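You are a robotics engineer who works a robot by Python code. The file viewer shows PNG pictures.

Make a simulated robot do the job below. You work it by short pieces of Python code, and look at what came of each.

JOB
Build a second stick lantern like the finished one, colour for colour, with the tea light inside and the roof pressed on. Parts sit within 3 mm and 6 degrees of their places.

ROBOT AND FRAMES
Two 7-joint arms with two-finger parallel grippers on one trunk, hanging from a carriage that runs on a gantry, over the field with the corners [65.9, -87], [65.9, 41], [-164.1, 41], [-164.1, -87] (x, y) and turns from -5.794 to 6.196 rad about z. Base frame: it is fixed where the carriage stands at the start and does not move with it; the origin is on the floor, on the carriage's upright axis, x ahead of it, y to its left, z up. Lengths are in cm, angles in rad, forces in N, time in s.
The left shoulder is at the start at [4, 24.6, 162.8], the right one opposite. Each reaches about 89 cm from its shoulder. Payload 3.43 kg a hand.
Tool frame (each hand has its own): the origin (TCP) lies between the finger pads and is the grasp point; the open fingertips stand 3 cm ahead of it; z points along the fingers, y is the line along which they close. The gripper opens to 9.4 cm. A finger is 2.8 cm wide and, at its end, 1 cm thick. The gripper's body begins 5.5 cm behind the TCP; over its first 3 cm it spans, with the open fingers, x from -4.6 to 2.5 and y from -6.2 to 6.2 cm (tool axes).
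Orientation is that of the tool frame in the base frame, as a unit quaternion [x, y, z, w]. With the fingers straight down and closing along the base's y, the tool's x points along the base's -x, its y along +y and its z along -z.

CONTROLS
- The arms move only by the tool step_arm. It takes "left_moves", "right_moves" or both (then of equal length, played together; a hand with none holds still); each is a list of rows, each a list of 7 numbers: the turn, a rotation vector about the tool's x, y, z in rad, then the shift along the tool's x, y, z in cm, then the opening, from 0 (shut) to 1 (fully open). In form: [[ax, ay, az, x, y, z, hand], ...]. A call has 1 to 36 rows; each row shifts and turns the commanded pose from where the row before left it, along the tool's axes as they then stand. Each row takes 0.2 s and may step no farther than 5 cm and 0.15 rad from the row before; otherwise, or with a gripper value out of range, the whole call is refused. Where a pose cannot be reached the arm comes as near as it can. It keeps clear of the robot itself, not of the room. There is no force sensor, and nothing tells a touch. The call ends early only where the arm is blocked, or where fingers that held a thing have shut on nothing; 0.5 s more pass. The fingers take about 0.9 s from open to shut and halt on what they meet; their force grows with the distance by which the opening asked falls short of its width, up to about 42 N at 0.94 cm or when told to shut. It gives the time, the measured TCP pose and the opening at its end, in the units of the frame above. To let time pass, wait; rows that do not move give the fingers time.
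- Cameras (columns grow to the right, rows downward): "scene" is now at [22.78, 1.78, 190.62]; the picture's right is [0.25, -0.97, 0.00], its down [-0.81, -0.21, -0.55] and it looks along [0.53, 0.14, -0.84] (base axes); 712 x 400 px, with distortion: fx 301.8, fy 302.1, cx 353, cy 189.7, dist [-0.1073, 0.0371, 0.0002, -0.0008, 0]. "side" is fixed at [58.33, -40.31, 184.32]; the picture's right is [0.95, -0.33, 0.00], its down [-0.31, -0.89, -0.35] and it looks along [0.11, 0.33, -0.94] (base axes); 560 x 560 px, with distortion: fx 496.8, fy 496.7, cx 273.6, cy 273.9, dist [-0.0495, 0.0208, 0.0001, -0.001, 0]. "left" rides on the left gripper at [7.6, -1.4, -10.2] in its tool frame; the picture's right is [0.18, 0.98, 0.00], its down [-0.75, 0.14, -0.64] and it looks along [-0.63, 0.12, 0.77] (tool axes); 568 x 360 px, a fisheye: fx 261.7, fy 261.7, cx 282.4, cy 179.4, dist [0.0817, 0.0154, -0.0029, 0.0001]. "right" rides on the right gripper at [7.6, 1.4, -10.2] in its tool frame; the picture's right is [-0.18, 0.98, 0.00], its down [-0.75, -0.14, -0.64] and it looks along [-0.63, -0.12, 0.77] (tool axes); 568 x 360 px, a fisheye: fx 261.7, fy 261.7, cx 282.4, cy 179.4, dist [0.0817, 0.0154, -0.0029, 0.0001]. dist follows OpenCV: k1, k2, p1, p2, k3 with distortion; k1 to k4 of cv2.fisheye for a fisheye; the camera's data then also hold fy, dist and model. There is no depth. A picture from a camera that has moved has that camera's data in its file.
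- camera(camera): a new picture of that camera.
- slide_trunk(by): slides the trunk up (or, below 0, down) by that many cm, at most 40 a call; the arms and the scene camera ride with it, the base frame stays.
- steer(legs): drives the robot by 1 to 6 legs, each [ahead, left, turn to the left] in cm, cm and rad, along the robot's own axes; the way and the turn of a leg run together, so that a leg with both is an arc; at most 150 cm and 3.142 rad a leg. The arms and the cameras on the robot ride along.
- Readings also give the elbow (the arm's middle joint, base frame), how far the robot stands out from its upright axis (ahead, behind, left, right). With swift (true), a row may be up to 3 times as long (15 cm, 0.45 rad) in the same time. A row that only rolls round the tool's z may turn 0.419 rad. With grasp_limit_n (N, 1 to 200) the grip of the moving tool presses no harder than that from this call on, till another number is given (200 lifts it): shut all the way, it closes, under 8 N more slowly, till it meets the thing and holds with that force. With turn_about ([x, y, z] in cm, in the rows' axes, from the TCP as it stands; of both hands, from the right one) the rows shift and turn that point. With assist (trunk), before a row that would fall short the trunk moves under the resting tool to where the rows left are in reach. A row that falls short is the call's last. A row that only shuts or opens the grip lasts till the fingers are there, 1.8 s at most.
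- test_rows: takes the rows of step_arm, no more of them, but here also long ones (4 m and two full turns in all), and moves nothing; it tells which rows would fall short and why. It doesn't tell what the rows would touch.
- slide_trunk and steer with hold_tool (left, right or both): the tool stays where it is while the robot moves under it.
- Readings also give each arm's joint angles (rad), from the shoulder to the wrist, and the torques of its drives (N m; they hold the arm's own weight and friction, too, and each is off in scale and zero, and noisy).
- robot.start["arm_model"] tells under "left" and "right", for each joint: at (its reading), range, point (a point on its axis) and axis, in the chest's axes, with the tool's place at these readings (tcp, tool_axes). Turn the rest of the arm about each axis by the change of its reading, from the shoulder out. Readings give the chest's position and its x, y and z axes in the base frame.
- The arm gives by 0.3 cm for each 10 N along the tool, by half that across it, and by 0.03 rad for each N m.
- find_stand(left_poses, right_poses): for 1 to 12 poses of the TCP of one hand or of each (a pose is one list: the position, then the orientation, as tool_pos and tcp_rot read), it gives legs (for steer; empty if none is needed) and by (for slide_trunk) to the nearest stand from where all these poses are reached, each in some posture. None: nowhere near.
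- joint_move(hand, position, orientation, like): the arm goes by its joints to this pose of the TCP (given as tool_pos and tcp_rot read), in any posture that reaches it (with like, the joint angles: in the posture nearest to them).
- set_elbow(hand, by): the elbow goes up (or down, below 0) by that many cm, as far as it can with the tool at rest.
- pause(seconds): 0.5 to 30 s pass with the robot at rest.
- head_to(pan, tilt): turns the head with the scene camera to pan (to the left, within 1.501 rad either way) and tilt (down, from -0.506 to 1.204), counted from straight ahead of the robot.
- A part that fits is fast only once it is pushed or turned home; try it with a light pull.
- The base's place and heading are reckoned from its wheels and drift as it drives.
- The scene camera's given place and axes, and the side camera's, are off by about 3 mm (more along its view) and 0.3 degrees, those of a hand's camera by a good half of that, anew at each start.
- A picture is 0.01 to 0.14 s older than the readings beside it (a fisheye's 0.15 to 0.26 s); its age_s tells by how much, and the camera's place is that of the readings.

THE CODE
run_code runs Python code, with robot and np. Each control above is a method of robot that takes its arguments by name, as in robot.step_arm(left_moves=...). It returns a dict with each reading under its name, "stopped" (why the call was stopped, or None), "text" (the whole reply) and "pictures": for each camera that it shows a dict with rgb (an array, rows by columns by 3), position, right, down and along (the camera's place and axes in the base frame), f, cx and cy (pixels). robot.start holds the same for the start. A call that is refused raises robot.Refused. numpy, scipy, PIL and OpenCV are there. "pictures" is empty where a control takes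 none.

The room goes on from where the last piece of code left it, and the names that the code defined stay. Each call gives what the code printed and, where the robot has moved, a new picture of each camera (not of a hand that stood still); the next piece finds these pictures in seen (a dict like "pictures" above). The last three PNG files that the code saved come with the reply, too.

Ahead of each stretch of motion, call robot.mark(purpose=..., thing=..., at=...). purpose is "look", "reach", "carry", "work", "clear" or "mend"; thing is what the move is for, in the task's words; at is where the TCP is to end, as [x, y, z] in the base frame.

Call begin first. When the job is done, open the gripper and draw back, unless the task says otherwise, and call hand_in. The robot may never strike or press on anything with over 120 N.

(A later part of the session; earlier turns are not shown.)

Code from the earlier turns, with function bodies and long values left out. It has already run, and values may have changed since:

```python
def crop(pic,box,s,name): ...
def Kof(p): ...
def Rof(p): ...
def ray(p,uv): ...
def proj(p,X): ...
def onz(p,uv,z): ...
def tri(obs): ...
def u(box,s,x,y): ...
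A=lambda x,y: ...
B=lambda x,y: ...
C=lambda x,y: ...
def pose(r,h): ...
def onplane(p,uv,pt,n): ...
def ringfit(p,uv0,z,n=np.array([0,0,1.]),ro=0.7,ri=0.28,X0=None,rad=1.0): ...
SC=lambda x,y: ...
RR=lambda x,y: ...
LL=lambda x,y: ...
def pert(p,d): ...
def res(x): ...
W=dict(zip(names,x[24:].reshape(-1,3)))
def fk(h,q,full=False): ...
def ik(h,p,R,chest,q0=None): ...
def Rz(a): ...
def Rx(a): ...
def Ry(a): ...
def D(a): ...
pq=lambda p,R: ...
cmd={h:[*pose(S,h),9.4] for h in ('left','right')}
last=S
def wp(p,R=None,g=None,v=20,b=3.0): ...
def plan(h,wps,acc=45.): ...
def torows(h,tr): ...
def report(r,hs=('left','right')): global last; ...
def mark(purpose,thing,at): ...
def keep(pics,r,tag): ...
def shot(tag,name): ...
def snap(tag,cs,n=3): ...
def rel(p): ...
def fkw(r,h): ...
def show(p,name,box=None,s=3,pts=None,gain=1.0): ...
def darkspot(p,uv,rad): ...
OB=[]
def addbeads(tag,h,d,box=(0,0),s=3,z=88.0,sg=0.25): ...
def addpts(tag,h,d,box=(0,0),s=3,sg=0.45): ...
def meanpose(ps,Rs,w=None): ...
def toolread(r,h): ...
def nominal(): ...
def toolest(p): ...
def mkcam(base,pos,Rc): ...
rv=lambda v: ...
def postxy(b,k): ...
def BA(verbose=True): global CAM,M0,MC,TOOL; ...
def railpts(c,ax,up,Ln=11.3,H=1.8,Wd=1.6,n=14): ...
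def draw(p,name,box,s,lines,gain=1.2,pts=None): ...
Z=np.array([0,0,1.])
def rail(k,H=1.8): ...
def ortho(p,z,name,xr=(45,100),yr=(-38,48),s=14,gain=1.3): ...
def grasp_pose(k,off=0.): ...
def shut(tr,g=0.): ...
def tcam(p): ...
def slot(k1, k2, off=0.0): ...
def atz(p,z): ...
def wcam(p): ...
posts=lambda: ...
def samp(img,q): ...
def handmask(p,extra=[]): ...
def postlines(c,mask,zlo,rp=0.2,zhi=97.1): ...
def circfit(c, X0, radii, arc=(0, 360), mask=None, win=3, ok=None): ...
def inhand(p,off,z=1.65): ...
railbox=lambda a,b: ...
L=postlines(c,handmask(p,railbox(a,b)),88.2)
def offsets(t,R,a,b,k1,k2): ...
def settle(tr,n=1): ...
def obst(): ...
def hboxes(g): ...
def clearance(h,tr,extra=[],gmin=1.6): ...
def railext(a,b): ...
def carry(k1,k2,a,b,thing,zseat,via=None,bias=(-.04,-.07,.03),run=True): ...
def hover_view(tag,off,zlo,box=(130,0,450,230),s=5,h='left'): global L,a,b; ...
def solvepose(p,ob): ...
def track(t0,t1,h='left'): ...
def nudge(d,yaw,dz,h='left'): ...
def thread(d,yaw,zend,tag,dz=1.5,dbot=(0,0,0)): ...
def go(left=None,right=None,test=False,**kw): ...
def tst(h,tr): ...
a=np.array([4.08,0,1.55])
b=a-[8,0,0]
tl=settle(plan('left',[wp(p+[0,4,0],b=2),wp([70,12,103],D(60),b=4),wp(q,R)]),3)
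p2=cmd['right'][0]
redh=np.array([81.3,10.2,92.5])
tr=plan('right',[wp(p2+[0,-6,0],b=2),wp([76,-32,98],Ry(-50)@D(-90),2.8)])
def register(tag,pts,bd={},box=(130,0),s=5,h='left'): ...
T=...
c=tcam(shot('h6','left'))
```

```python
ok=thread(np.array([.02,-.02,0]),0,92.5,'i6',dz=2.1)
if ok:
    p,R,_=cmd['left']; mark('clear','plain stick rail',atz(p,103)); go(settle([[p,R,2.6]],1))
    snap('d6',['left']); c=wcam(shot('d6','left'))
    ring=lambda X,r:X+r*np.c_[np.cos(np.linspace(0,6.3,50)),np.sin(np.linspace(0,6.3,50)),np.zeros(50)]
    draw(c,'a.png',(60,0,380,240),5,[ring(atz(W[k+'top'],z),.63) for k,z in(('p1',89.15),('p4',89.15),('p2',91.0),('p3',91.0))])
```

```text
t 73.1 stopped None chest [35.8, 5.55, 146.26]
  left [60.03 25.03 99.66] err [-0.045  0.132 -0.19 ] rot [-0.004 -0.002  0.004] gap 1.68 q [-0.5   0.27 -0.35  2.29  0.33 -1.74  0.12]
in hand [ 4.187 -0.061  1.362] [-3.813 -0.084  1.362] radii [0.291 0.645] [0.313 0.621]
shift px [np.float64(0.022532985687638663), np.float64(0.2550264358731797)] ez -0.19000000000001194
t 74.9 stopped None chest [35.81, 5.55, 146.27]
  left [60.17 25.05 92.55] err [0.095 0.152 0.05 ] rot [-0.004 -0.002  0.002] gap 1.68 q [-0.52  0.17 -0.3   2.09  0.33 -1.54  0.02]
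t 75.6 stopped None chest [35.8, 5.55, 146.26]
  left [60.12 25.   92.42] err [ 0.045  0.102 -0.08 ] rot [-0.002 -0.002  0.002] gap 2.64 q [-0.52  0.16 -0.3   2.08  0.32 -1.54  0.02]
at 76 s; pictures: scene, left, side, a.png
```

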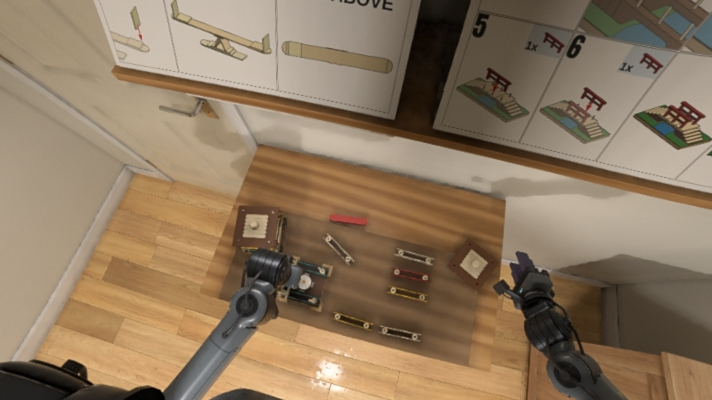

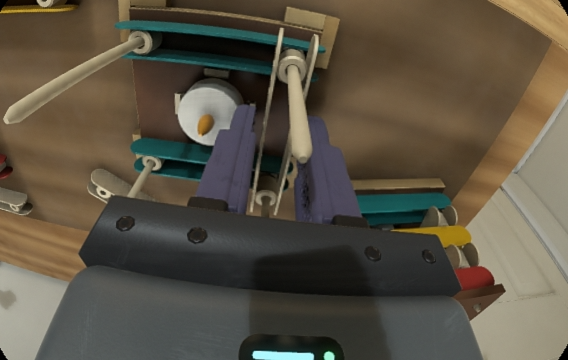

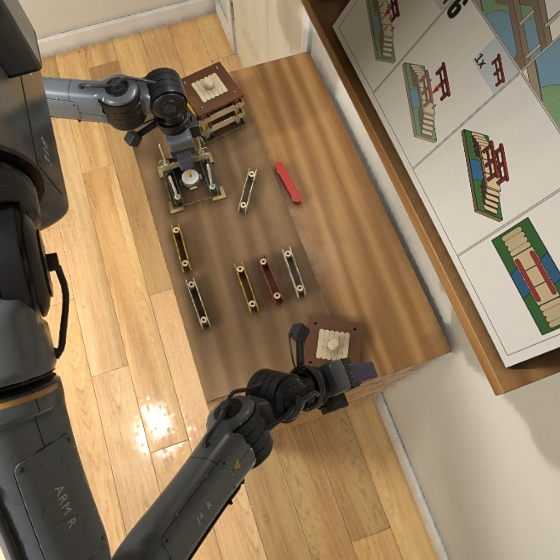

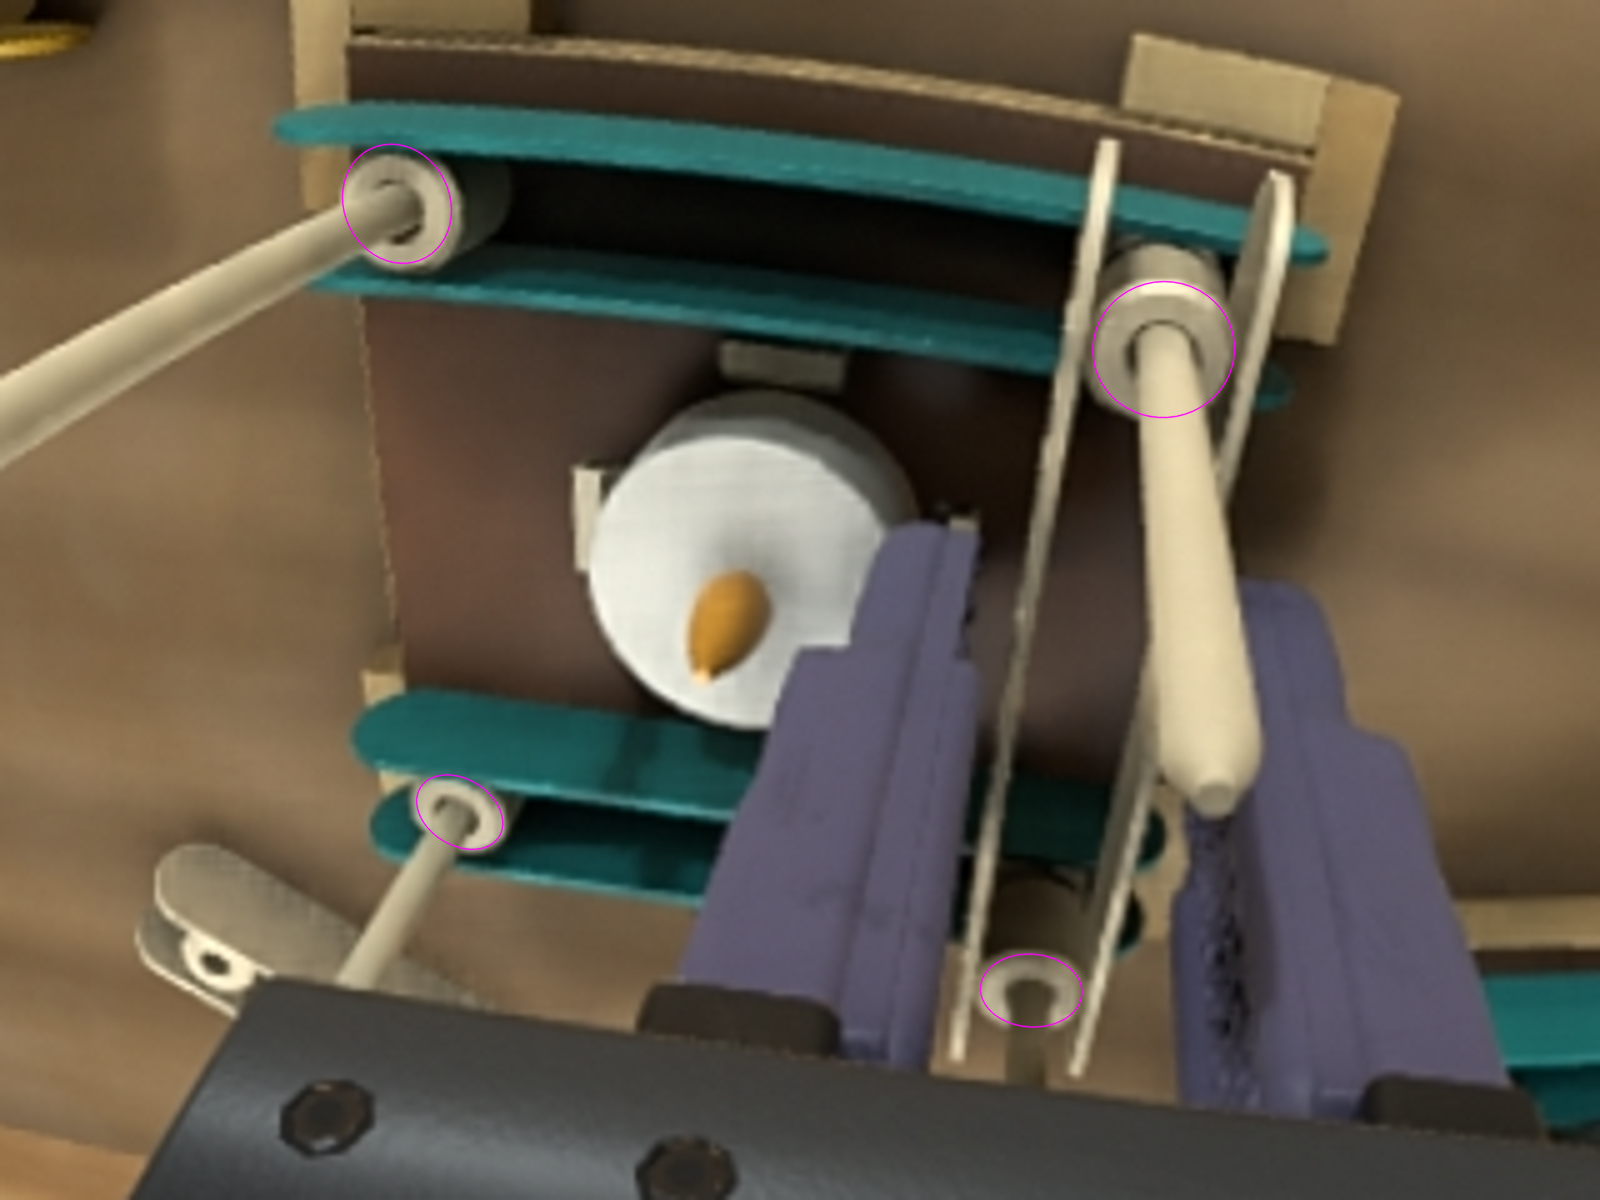

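```python
def fetch(k,thing,via=None):
    global a,b
    p,R,_=cmd['left']; g,Rg=grasp_pose(k,0.); g[2]=89.55; mark('reach',thing,g)
    tl=shut(plan('left',[wp(atz(p,103.3),b=2.0)]+(via or [wp(atz(g,101),Rg,3.4,b=5)])+[wp(g+Z*3,Rg,3.4,b=1.5),wp(g,v=7)]))
    cl=clearance('left',tl); assert cl.min()>.3 and cl[2:].min()>.8
    r=go(tl,grasp_limit_n=15); assert 1.4<r['left_finger_gap']<1.85
    snap('g'+k,['left'],2); a,b=inhand(shot('g'+k,'left'),0,1.55); assert abs(a[0]-4)<.35 and abs(a[1])<.15 and 1.1<a[2]<2
fetch('n3','second plain stick rail')
p=cmd['left'][0]
r=carry('p1','p4',a,b,'second plain stick rail',89.15,via=[wp(atz(p,95),b=0),wp(atz(p,103.3),D(40),b=3)])
hover_view('h7',4-a[0],91.6,box=(130,0,450,230)); offsets(*toolest(shot('h7','left')),a,b,'p1','p4')
```

```text
left clearance [0.5 1.5 2.4 2.2 2.  1.7 1.6 1.6 1.9 1.8 2.2 2.9 2.5 2.1 2.1 2.1 2.1]
t 80.9 stopped None chest [35.8, 5.55, 146.26]
  left [71.12 14.54 89.57] err [-0.119  0.155  0.02 ] rot [-0.003  0.001  0.005] gap 1.66 q [-0.1   0.04 -0.54  1.66  0.46 -1.55  1.11]
in hand [ 4.162 -0.026  1.505] [-3.838 -0.049  1.505] radii [0.289 0.649] [0.291 0.609]
left clearance [2.1 2.1 2.3 4.7 4.3 3.2 1.8 1.2 0.9 0.7 0.6 0.6 0.6 0.6]
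every row is in reach
t 83.8 stopped None chest [35.8, 5.56, 146.26]
  left [ 60.22  16.98 101.86] err [ 0.137  0.134 -0.043] rot [-0.002  0.002  0.002] gap 1.66 q [-0.31  0.31 -0.63  2.27  0.21 -1.84  0.5 ]
in hand [ 4.178 -0.054  1.485] [-3.822 -0.031  1.485] radii [0.296 0.652] [0.281 0.597]
{'p1top': [806.0, 265.0], 'p2top': [1461.0, 429.0], 'p3top': [1219.0, 927.0], 'p4top': [690.0, 848.0], 'c1': [719.0, 39.0], 'c2': [1307.0, 180.0], 'c3': [1123.0, 669.0], 'c4': [633.0, 585.0], 'kxm': [988.0, 278.0], 'kym': [838.0, 371.0], 'kyp': [1072.0, 420.0], 'kxp': [926.0, 506.0]}
p1 tip - hole [-0.127  0.009 -0.784]
p4 tip - hole [-0.124 -0.025 -0.775]
shift [-0.125 -0.009  0.   ] yaw -0.00420669507068317
at 84 s; pictures: scene, left, side, a.png
```

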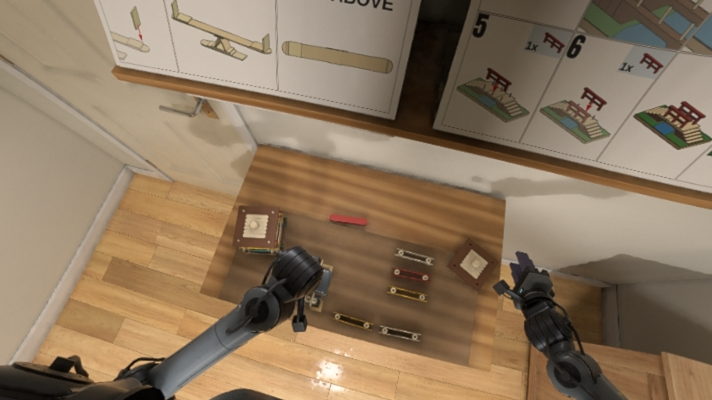

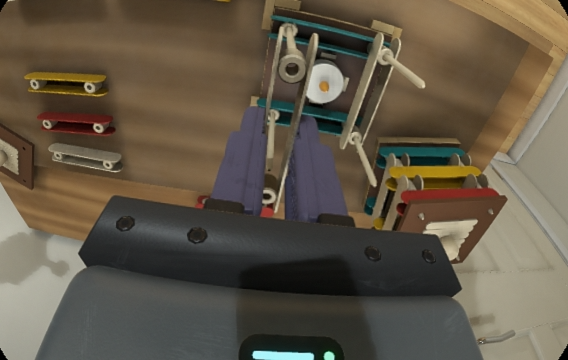

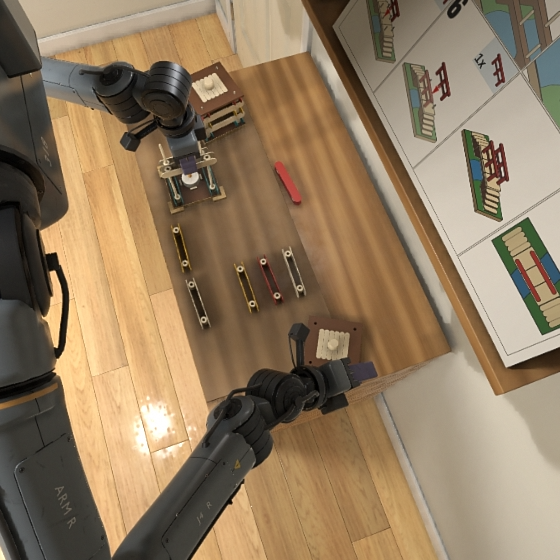

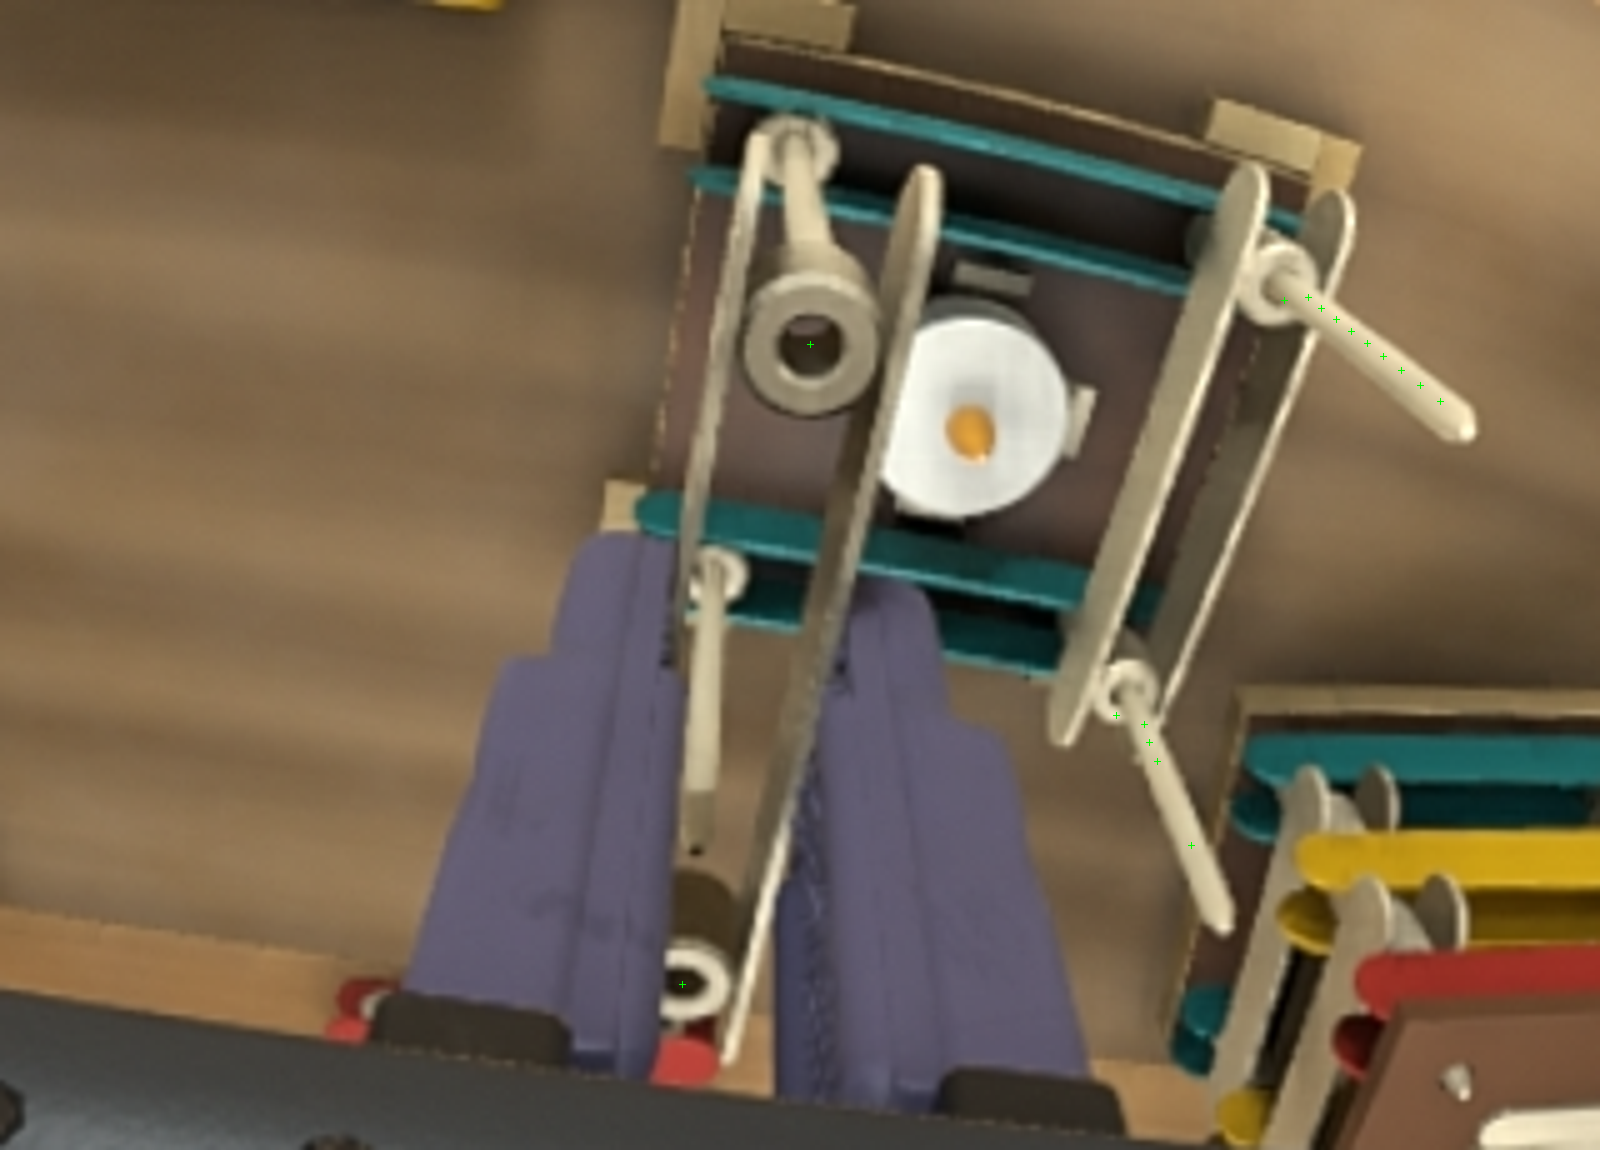

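```python
T=register('h7',dict(p2top=(1467,432),p3top=(1224,929),p4top=(696,850),c1=(724,38),kxm=(993,279),p1line=(806,220)),['y2a','y2b','r1a','r1b','n2a'])
d,yaw=offsets(*T,a,b,'p1','p4')
def finish(d,yaw,layer,tag,thing,rings,box=(160,0,480,240)):
    assert np.linalg.norm(d)<.35 and abs(yaw)<.02
    zend=87.3+1.85*layer+a[2]+0.03
    if thread(d,yaw*.5,zend,'i'+tag,dz=2.0):
        assert pose(last,'left')[0][2]-zend<.35
        p,R,_=cmd['left']; mark('clear',thing,atz(p,103)); go(settle([[p,R,2.6]],1))
    snap('d'+tag,['left']); c=wcam(shot('d'+tag,'left'))
    draw(c,'b.png',box,4,[ring(atz(W[k+'top'],87.3+1.85*n),.63) for k,n in rings.items()])
finish(d,yaw,2,'7','second plain stick rail',dict(p1=2,p2=2,p3=2,p4=2))
```

```text
y2a [-0.069 -0.36 ] [0.277 0.636]
y2b [-0.081 -0.513] [0.258 0.624]
r1a [-0.024 -0.385] [0.271 0.665]
r1b [-0.019 -0.326] [0.285 0.682]
n2a [-0.13  -0.301] [0.268 0.683]
pose corr [-0.    -0.001  0.002  0.031 -0.063 -0.058] res [ 0.9 -0.5  0.2 -0.2 -0.9 -0.3 -0.1 -0.3 -0.3 -0.4  0.3  2.6 -0.9 -0.7 -0.8 -0.8 -0.9 -0.8 -0.9 -1.  -1.1  4.3 -0.5 -0.1  0.1  0.1  0.4 -0.2 -0.1  0.1  0.2
  0.3 -0.4 -0.1  0.4  0.4]
p1 tip - hole [-0.16   0.079 -0.723]
p4 tip - hole [-0.158  0.033 -0.719]
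shift [-0.159  0.055  0.   ] yaw -0.005747133956980904
t 85.1 stopped None chest [35.8, 5.55, 146.26]
  left [59.99 16.83 99.93] err [ 0.066 -0.071  0.027] rot [-0.002  0.002  0.005] gap 1.66 q [-0.33  0.31 -0.63  2.23  0.22 -1.78  0.49]
in hand [ 4.167 -0.051  1.504] [-3.833 -0.032  1.504] radii [0.293 0.647] [0.278 0.596]
shift px [np.float64(0.12308367830623934), np.float64(0.09314084669040361)] ez 0.027455691234592905
t 87.2 stopped None chest [35.8, 5.55, 146.27]
  left [59.9  17.14 92.59] err [-0.024  0.239  0.075] rot [-0.002  0.002  0.005] gap 1.66 q [-0.37  0.27 -0.6   2.03  0.22 -1.58  0.43]
t 88.2 stopped None chest [35.8, 5.55, 146.26]
  left [59.98 17.02 92.44] err [ 0.056  0.119 -0.075] rot [-0.002  0.002  0.005] gap 2.64 q [-0.37  0.26 -0.6   2.03  0.22 -1.57  0.43]
at 88 s; pictures: scene, left, side, b.png
```

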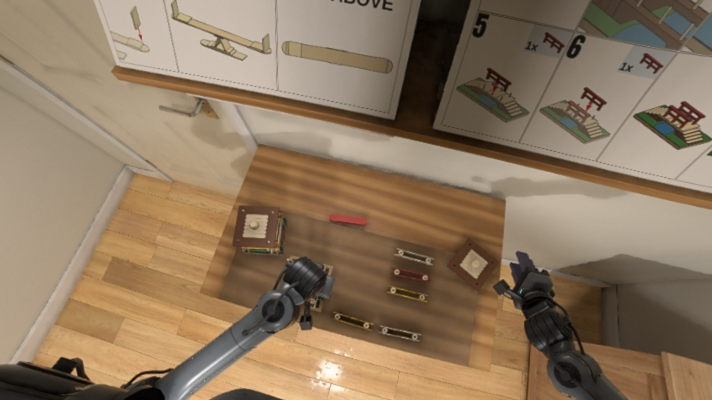

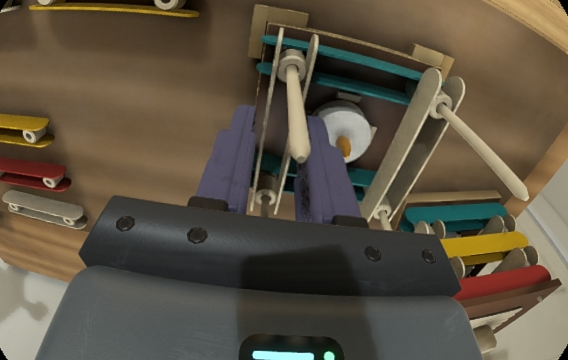

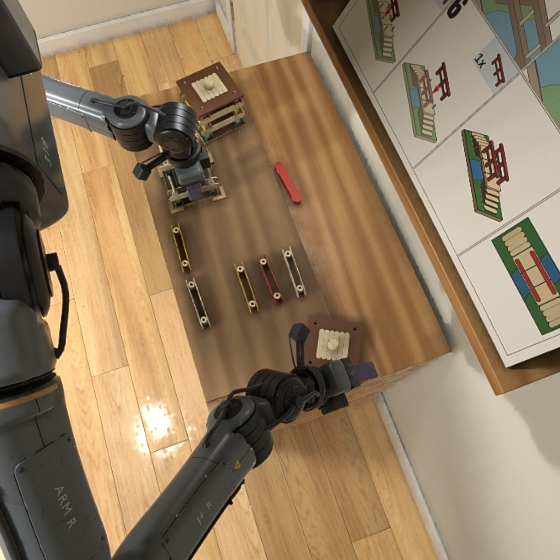

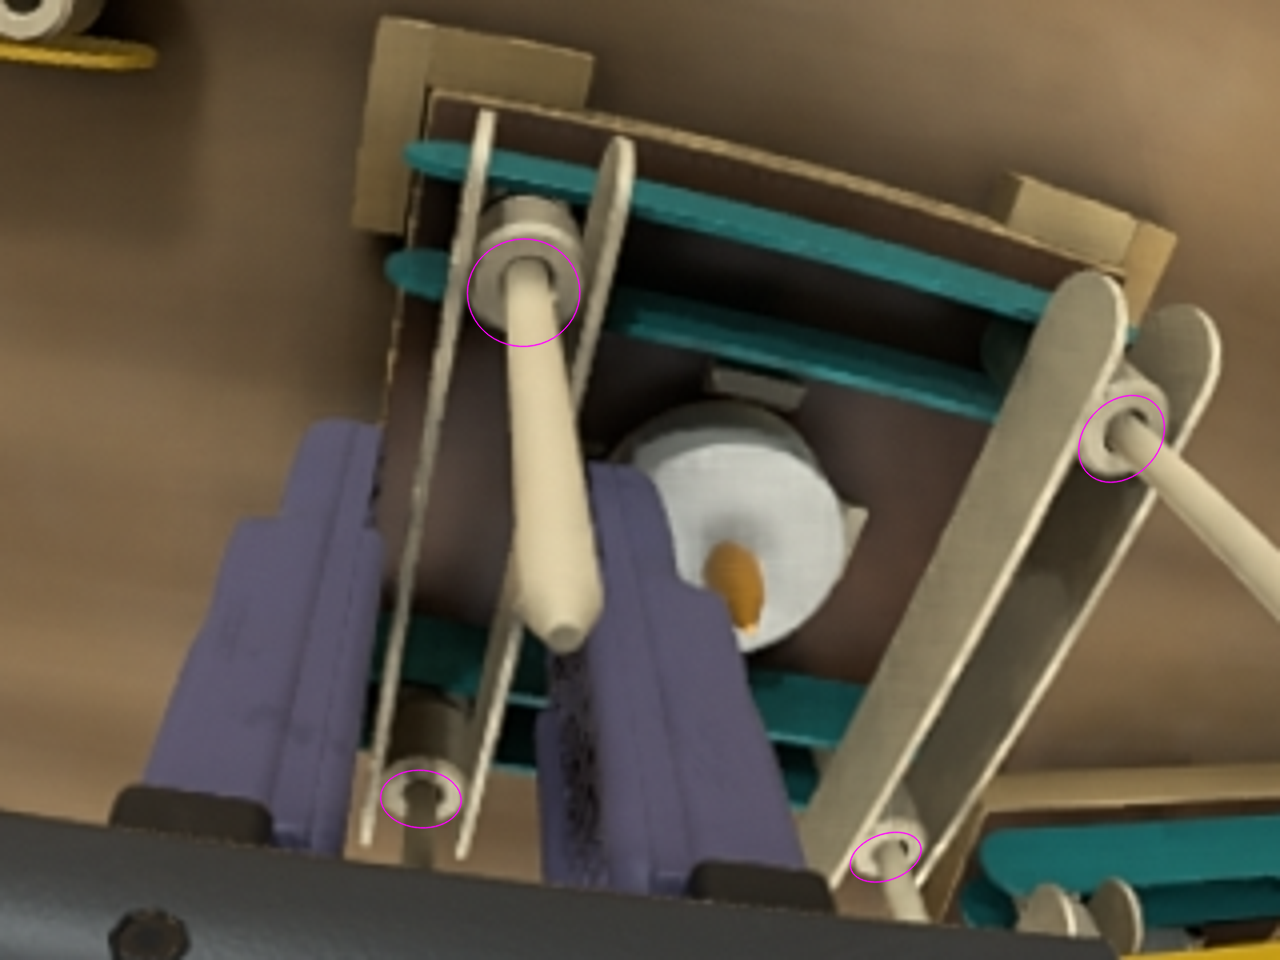

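```python
fetch('y2','yellow stick rail')
r=carry('p4','p3',a,b,'yellow stick rail',91.0)
hover_view('h8',4-a[0],92.2); offsets(*toolest(shot('h8','left')),a,b,'p4','p3')
```

```text
left clearance [ 0.5  1.5  2.6  2.5  2.8  3.2  3.8  5.1  6.9  8.8 10.9 13.1 15.3 17.3 18.7 19.5 19.2 19.2 19.2 19.2 19.2]
t 94.8 stopped None chest [35.8, 5.55, 146.31]
  left [64.   -6.92 89.53] err [ 0.076  0.134 -0.02 ] rot [ 0.001  0.001 -0.   ] gap 1.63 q [ 0.07 -0.15 -1.02  1.35  0.31 -1.52  2.3 ]
in hand [ 4.064 -0.002  1.569] [-3.935 -0.068  1.569] radii [0.296 0.635] [0.308 0.618]
left clearance [18.1 18.1 17.8 16.3 13.3  9.5  5.7  2.   0.9  0.8  0.7  0.6  0.6  0.6  0.6]
every row is in reach
t 97.9 stopped None chest [35.8, 5.55, 146.32]
  left [ 63.89  20.93 102.02] err [-0.039  0.025  0.053] rot [-0.001  0.001  0.003] gap 1.63 q [-0.27  0.31 -0.53  2.24  0.41 -1.87  1.78]
in hand [ 4.049 -0.015  1.611] [-3.951 -0.068  1.611] radii [0.292 0.621] [0.295 0.627]
{'p1top': [1446.0, 445.0], 'p2top': [1209.0, 933.0], 'p3top': [687.0, 856.0], 'p4top': [801.0, 286.0], 'c1': [1300.0, 192.0], 'c2': [1118.0, 677.0], 'c3': [639.0, 591.0], 'c4': [717.0, 49.0], 'kxm': [1066.0, 429.0], 'kym': [982.0, 289.0], 'kyp': [922.0, 513.0], 'kxp': [832.0, 380.0]}
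p4 tip - hole [ 0.021  0.008 -0.793]
p3 tip - hole [-0.006  0.01  -0.795]
shift [0.008 0.009 0.   ] yaw 0.003382910161963401
at 98 s; pictures: scene, left, side, a.png
```

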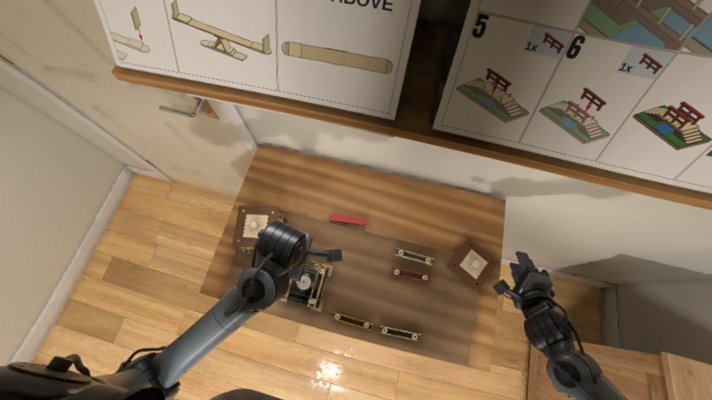

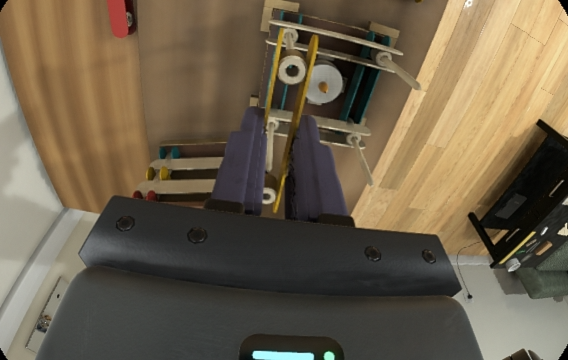

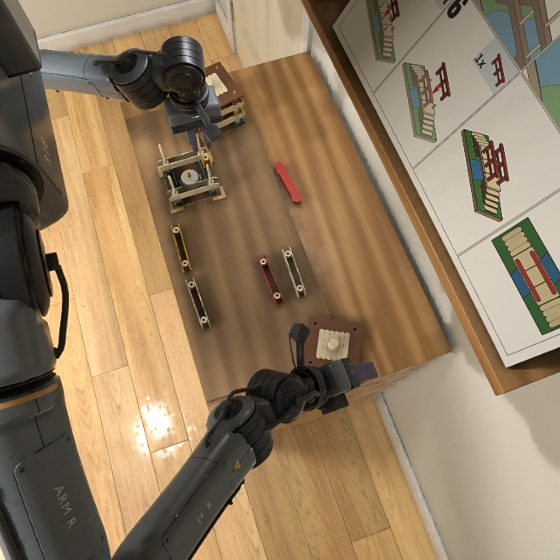

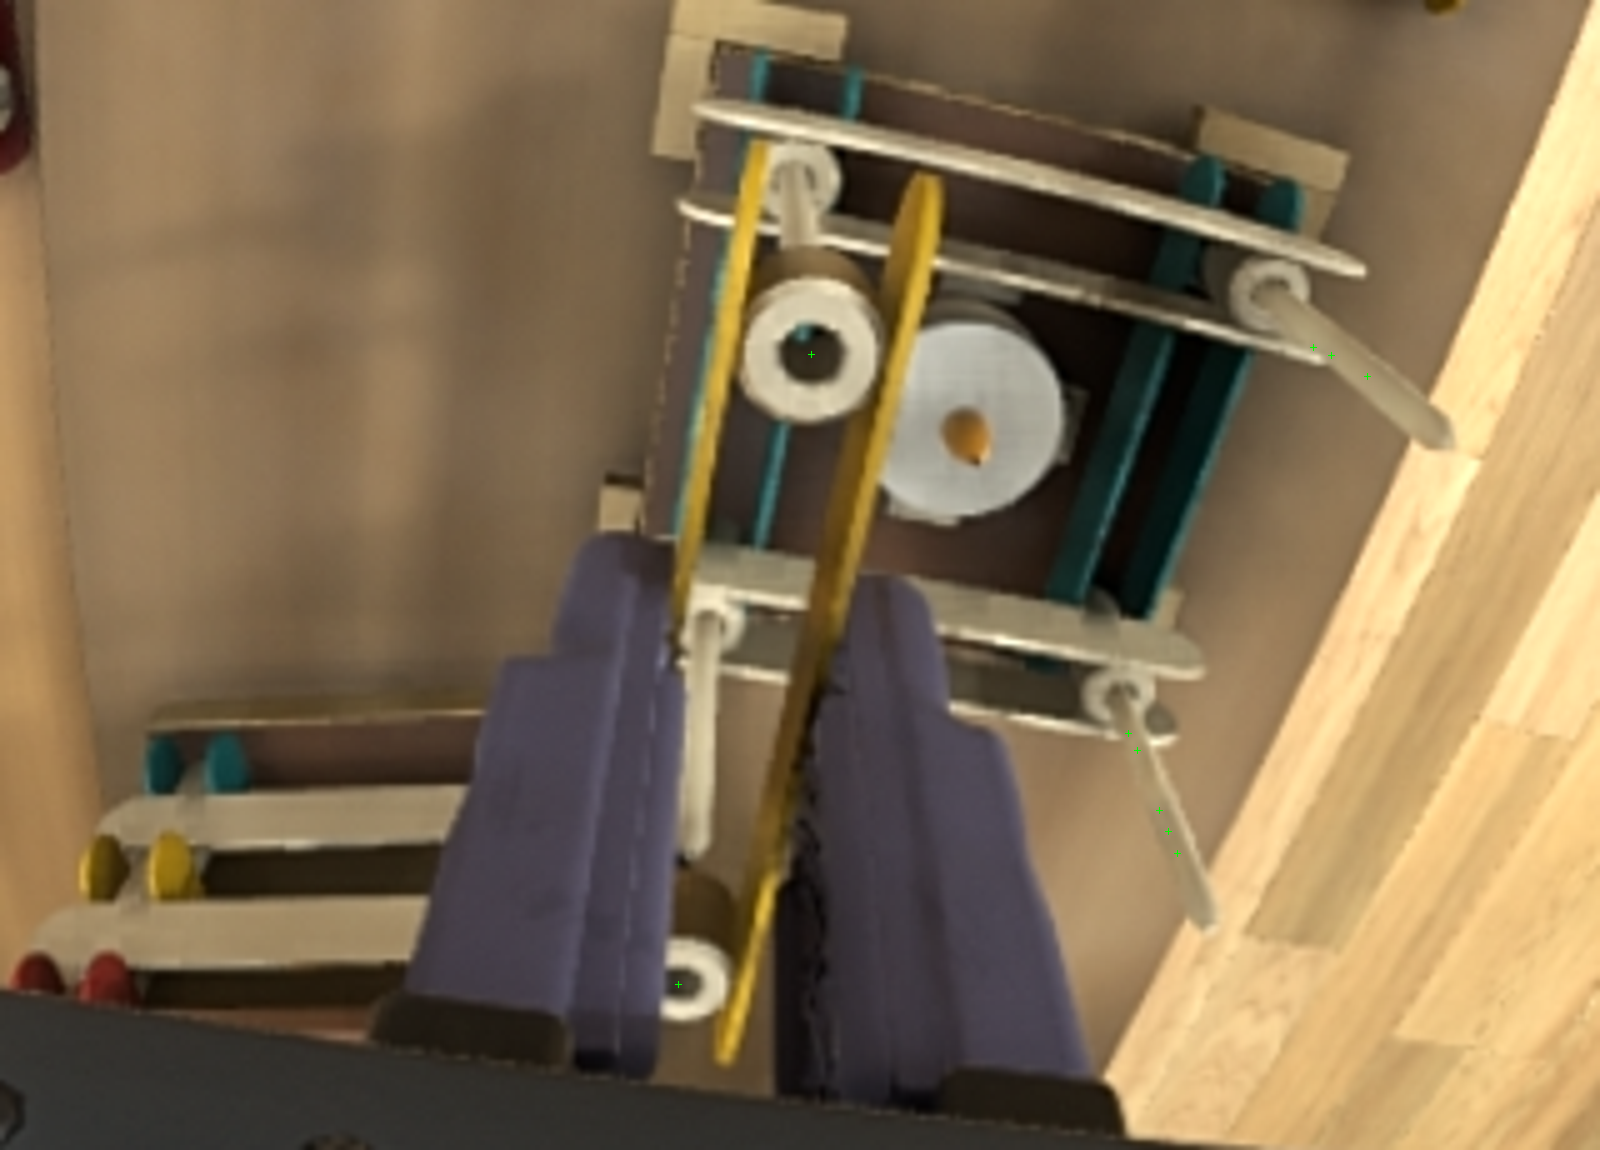

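```python
T=register('h8',dict(p1top=(1446,443),p2top=(1209,930),p3top=(689,860),c4=(717,47),p4line=(799,235),p3line=(697,790)))
d,yaw=offsets(*T,a,b,'p4','p3')
finish(d,yaw,3,'8','yellow stick rail',dict(p1=2,p2=2,p3=3,p4=3))
```

```text
pose corr [-0.     0.003 -0.     0.036 -0.001  0.022] res [ 0.   1.   0.4  0.7  0.2 -2.8 -0.2  1.1 -1.1 -1.7  2.2  1.2 -0.1  0.4  0.   0.5  0.5  0.4]
p4 tip - hole [-0.004  0.01  -0.816]
p3 tip - hole [-0.034  0.012 -0.815]
shift [-0.019  0.011  0.   ] yaw 0.003687502719396979
t 99.2 stopped None chest [35.8, 5.55, 146.32]
  left [63.88 20.89 99.76] err [-0.03  -0.026 -0.207] rot [0.001 0.001 0.001] gap 1.63 q [-0.29  0.29 -0.53  2.18  0.42 -1.81  1.76]
in hand [ 4.043 -0.019  1.619] [-3.957 -0.067  1.619] radii [0.288 0.616] [0.294 0.627]
shift px [np.float64(0.14430073294371848), np.float64(0.01418132085610072)] ez -0.20671759551778734
t 100.7 stopped None chest [35.78, 5.57, 146.32]
  left [64.01 20.83 94.6 ] err [ 0.1   -0.086  0.109] rot [0.001 0.004 0.001] gap 1.63 q [-0.33  0.22 -0.49  2.04  0.43 -1.66  1.68]
t 101.7 stopped None chest [35.8, 5.55, 146.32]
  left [64.01 20.82 94.6 ] err [ 0.1   -0.096  0.109] rot [0.001 0.004 0.001] gap 2.64 q [-0.33  0.22 -0.49  2.04  0.43 -1.66  1.68]
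at 102 s; pictures: scene, left, side, b.png
```

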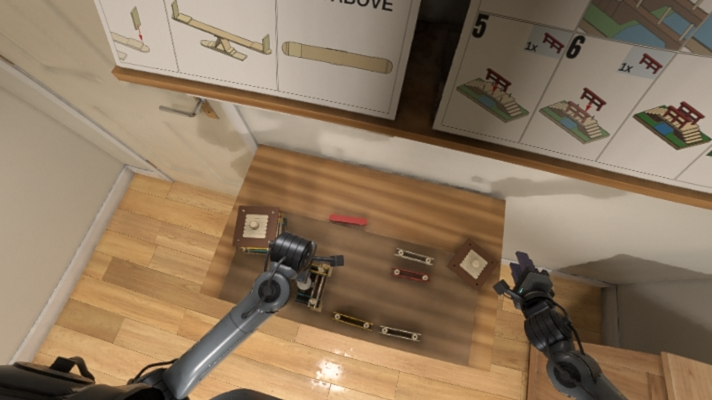

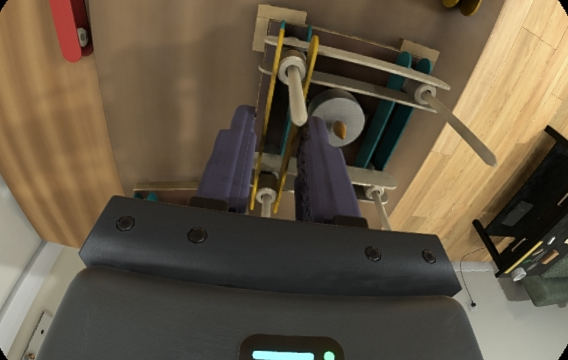

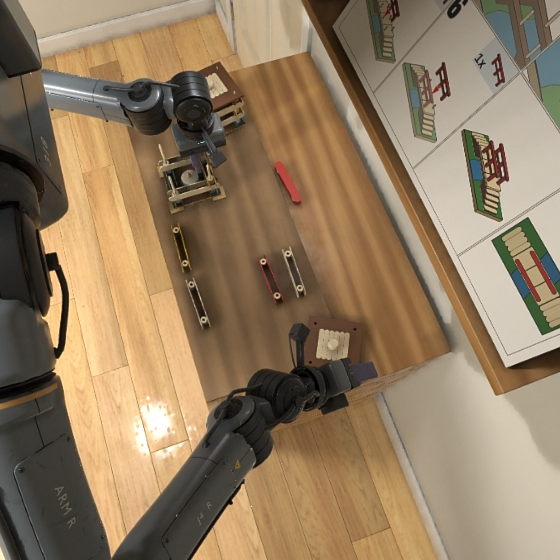

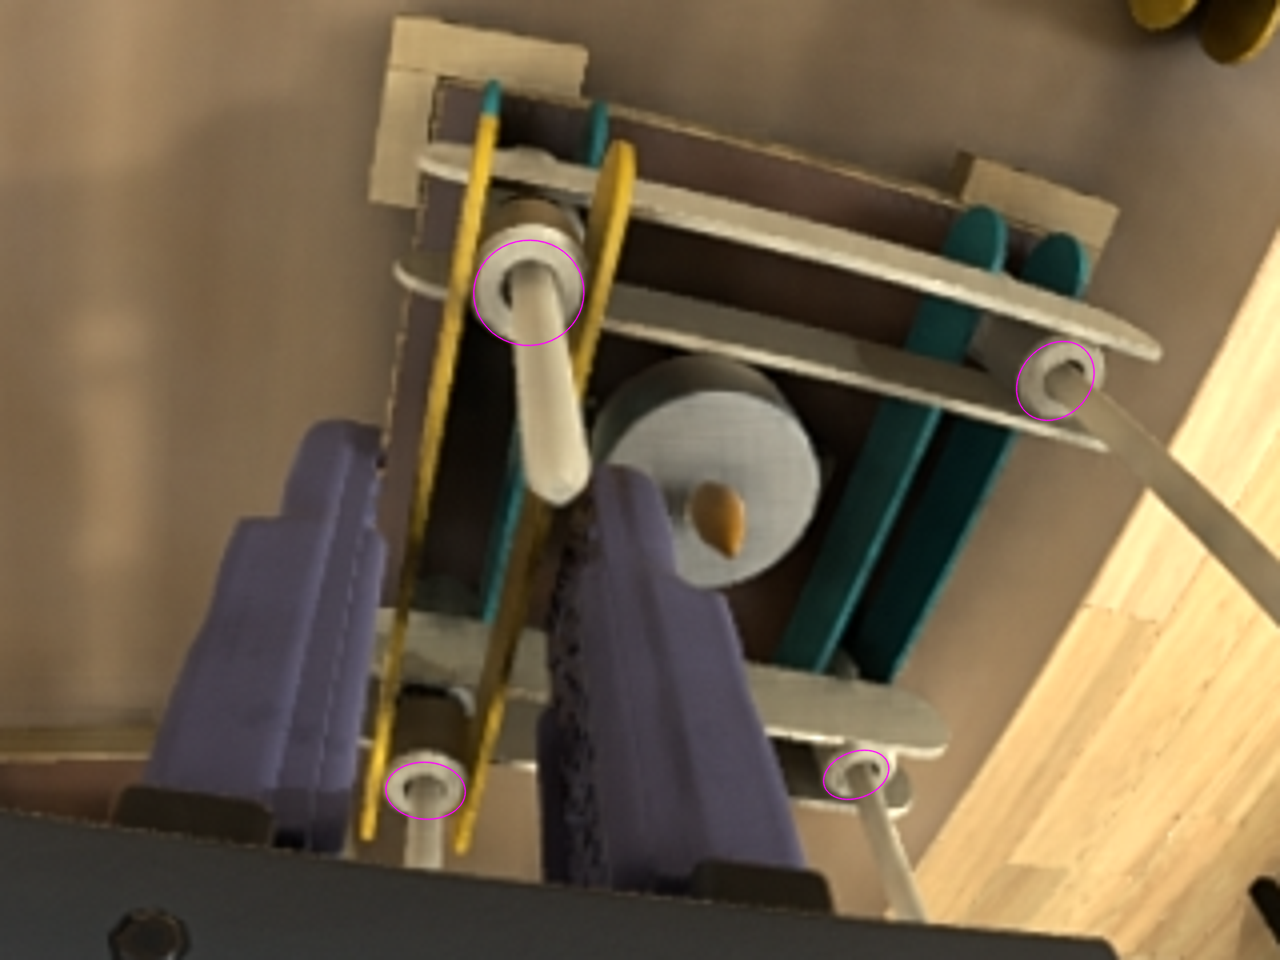

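```python
fetch('y1','second yellow stick rail')
p=cmd['left'][0]
r=carry('p1','p2',a,b,'second yellow stick rail',91.0,via=[wp(atz(p,103.3),b=5)])
hover_view('h9',4-a[0],93.8); offsets(*toolest(shot('h9','left')),a,b,'p1','p2')
```

```text
left clearance [2.5 2.7 2.  1.5 1.5 1.9 3.2 6.2 7.5 6.4 6.3 6.3 6.3 6.3]
t 106.7 stopped None chest [35.82, 5.62, 146.4]
  left [53.57  5.85 89.51] err [ 0.02  -0.094 -0.04 ] rot [-0.001  0.001  0.007] gap 1.65 q [-0.17  0.28 -1.08  1.85  0.25 -1.52  2.4 ]
in hand [ 4.053 -0.015  1.545] [-3.947 -0.046  1.545] radii [0.295 0.627] [0.287 0.605]
left clearance [5.3 5.3 5.2 4.2 1.9 1.3 1.  0.7 0.6 0.6 0.6 0.6]
every row is in reach
t 109.2 stopped None chest [35.82, 5.62, 146.37]
  left [ 55.89  20.95 102.03] err [-0.037  0.044  0.087] rot [ 0.001 -0.001 -0.001] gap 1.65 q [-0.41  0.52 -0.7   2.4   0.46 -1.77  1.96]
in hand [ 4.053 -0.031  1.547] [-3.947 -0.041  1.547] radii [0.289 0.615] [0.293 0.602]
{'p1top': [794.0, 282.0], 'p2top': [685.0, 852.0], 'p3top': [133.0, 775.0], 'p4top': [81.0, 195.0], 'c1': [879.0, 78.0], 'c2': [766.0, 610.0], 'c3': [265.0, 537.0], 'c4': [265.0, -7.0], 'kxm': [653.0, 347.0], 'kym': [544.0, 207.0], 'kyp': [519.0, 443.0], 'kxp': [408.0, 312.0]}
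p1 tip - hole [ 0.086 -0.002 -0.927]
p2 tip - hole [ 0.067  0.    -0.937]
shift [ 0.076 -0.001  0.   ] yaw 0.00243212454924719
at 109 s; pictures: scene, left, side, a.png
```

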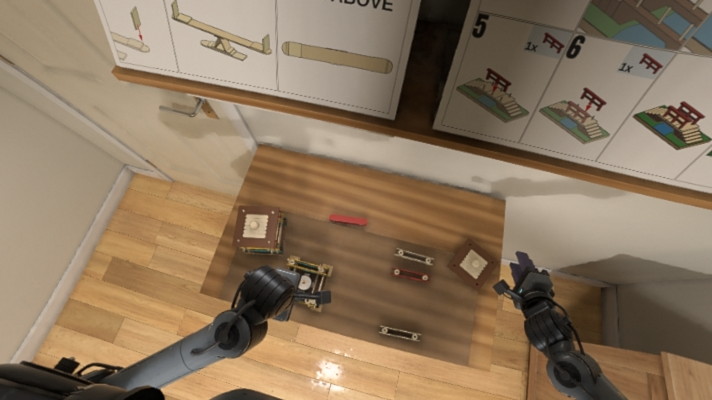

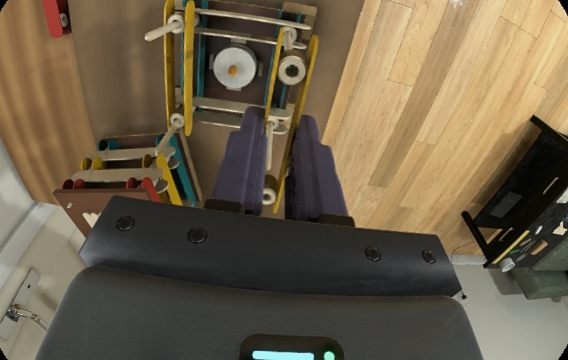

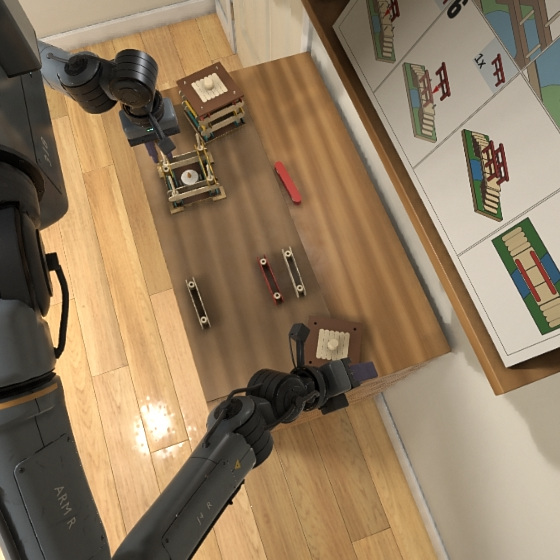

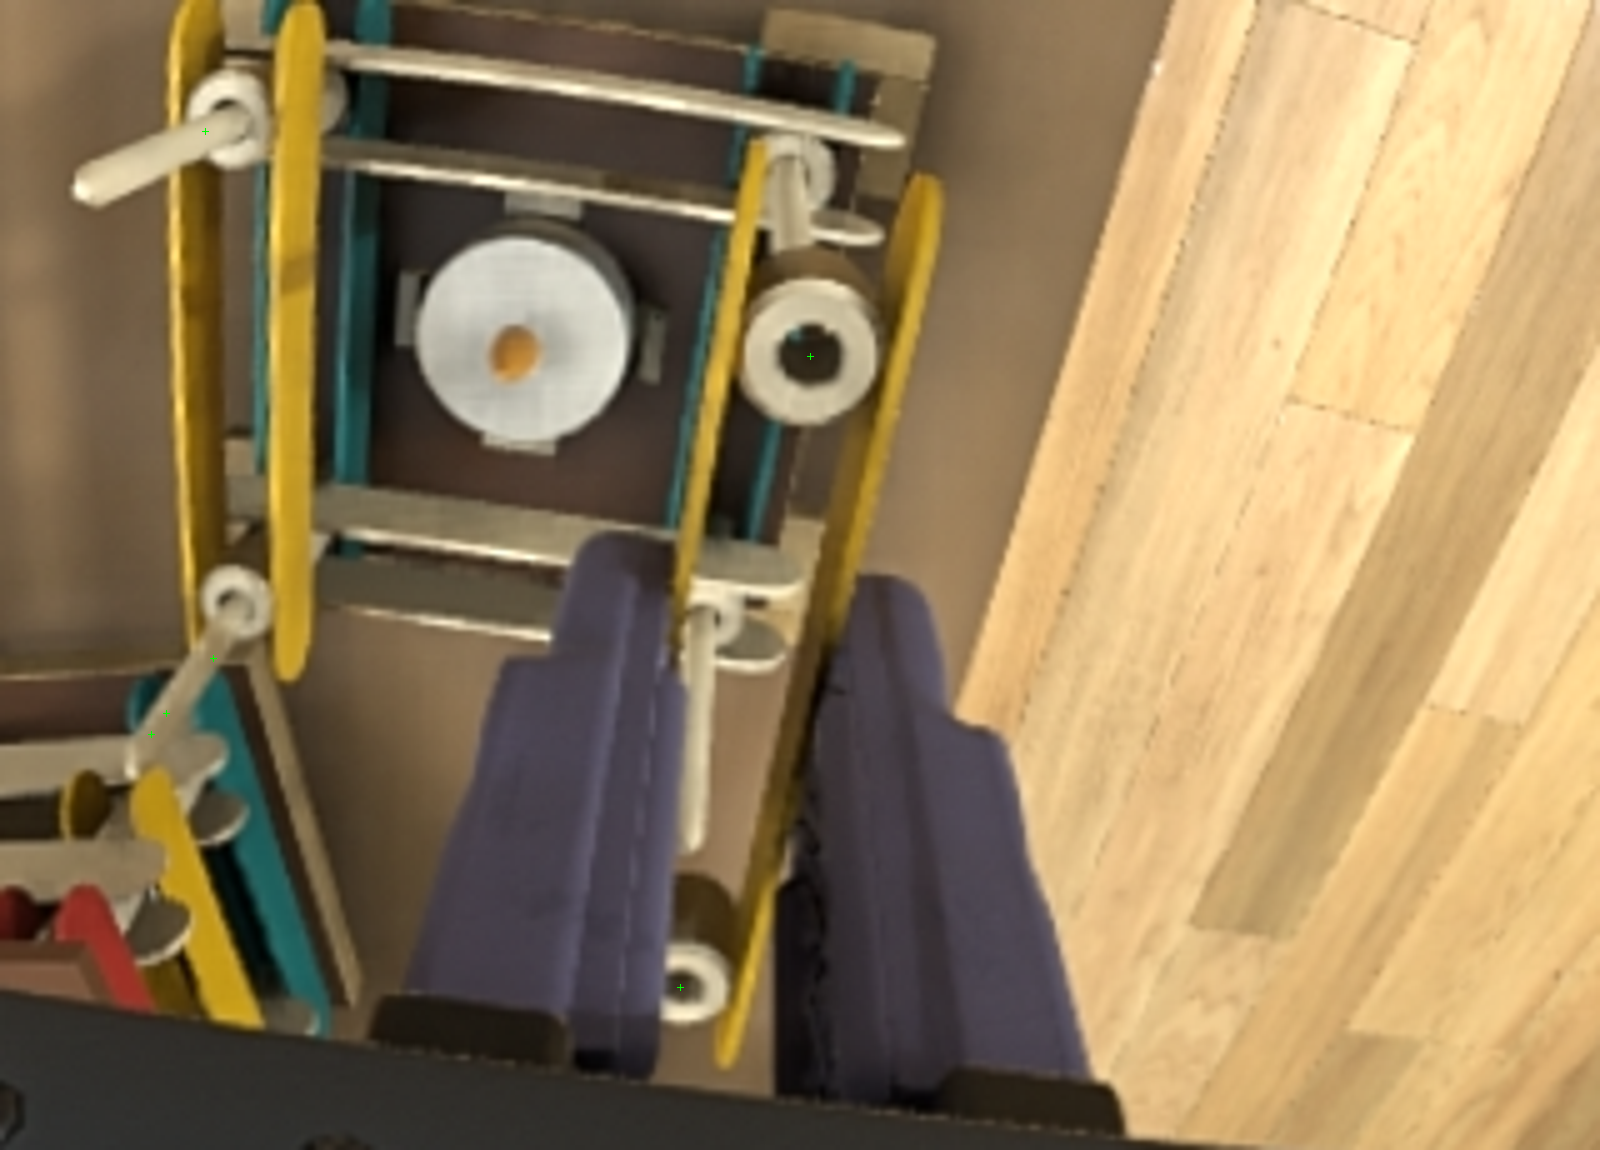

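```python
T=register('h9',dict(p4top=(83,191),p3top=(134,773),p2top=(685,853),c1=(880,76),kxm=(652,346),kxp=(408,310),kyp=(519,443),p1line=(793,240)))
d,yaw=offsets(*T,a,b,'p1','p2')
finish(d,yaw,3,'9','second yellow stick rail',dict(p1=3,p2=3,p3=3,p4=3),box=(40,0,360,240))
```

```text
pose corr [-0.     0.001  0.002  0.019  0.024 -0.012] res [-0.4  0.3 -0.9  0.1  0.3 -1.3  0.1  0.7  0.6 -0.2  0.3  0.3  0.2 -0.5  0.  -1.   0.9  1.2  1. ]
p1 tip - hole [ 0.06  -0.026 -0.915]
p2 tip - hole [ 0.059 -0.023 -0.924]
shift [ 0.059 -0.025  0.   ] yaw 5.5566124402247756e-05
t 110.7 stopped None chest [35.81, 5.64, 146.37]
  left [ 55.91  20.79 100.05] err [-0.076 -0.092  0.107] rot [ 0.003 -0.     0.   ] gap 1.65 q [-0.42  0.5  -0.7   2.34  0.48 -1.72  1.93]
in hand [ 4.05  -0.027  1.553] [-3.95  -0.045  1.553] radii [0.289 0.613] [0.293 0.608]
shift px [np.float64(0.07009887048436207), np.float64(0.0752966711303197)] ez 0.10726805898144676
t 112.2 stopped None chest [35.82, 5.62, 146.37]
  left [56.12 21.05 94.56] err [0.134 0.168 0.133] rot [ 0.001  0.001 -0.001] gap 1.65 q [-0.49  0.39 -0.62  2.18  0.5  -1.56  1.78]
t 113.2 stopped None chest [35.82, 5.62, 146.37]
  left [56.11 21.04 94.55] err [0.124 0.158 0.123] rot [ 0.001  0.001 -0.001] gap 2.63 q [-0.49  0.39 -0.62  2.18  0.5  -1.56  1.78]
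at 113 s; pictures: scene, left, side, b.png
```

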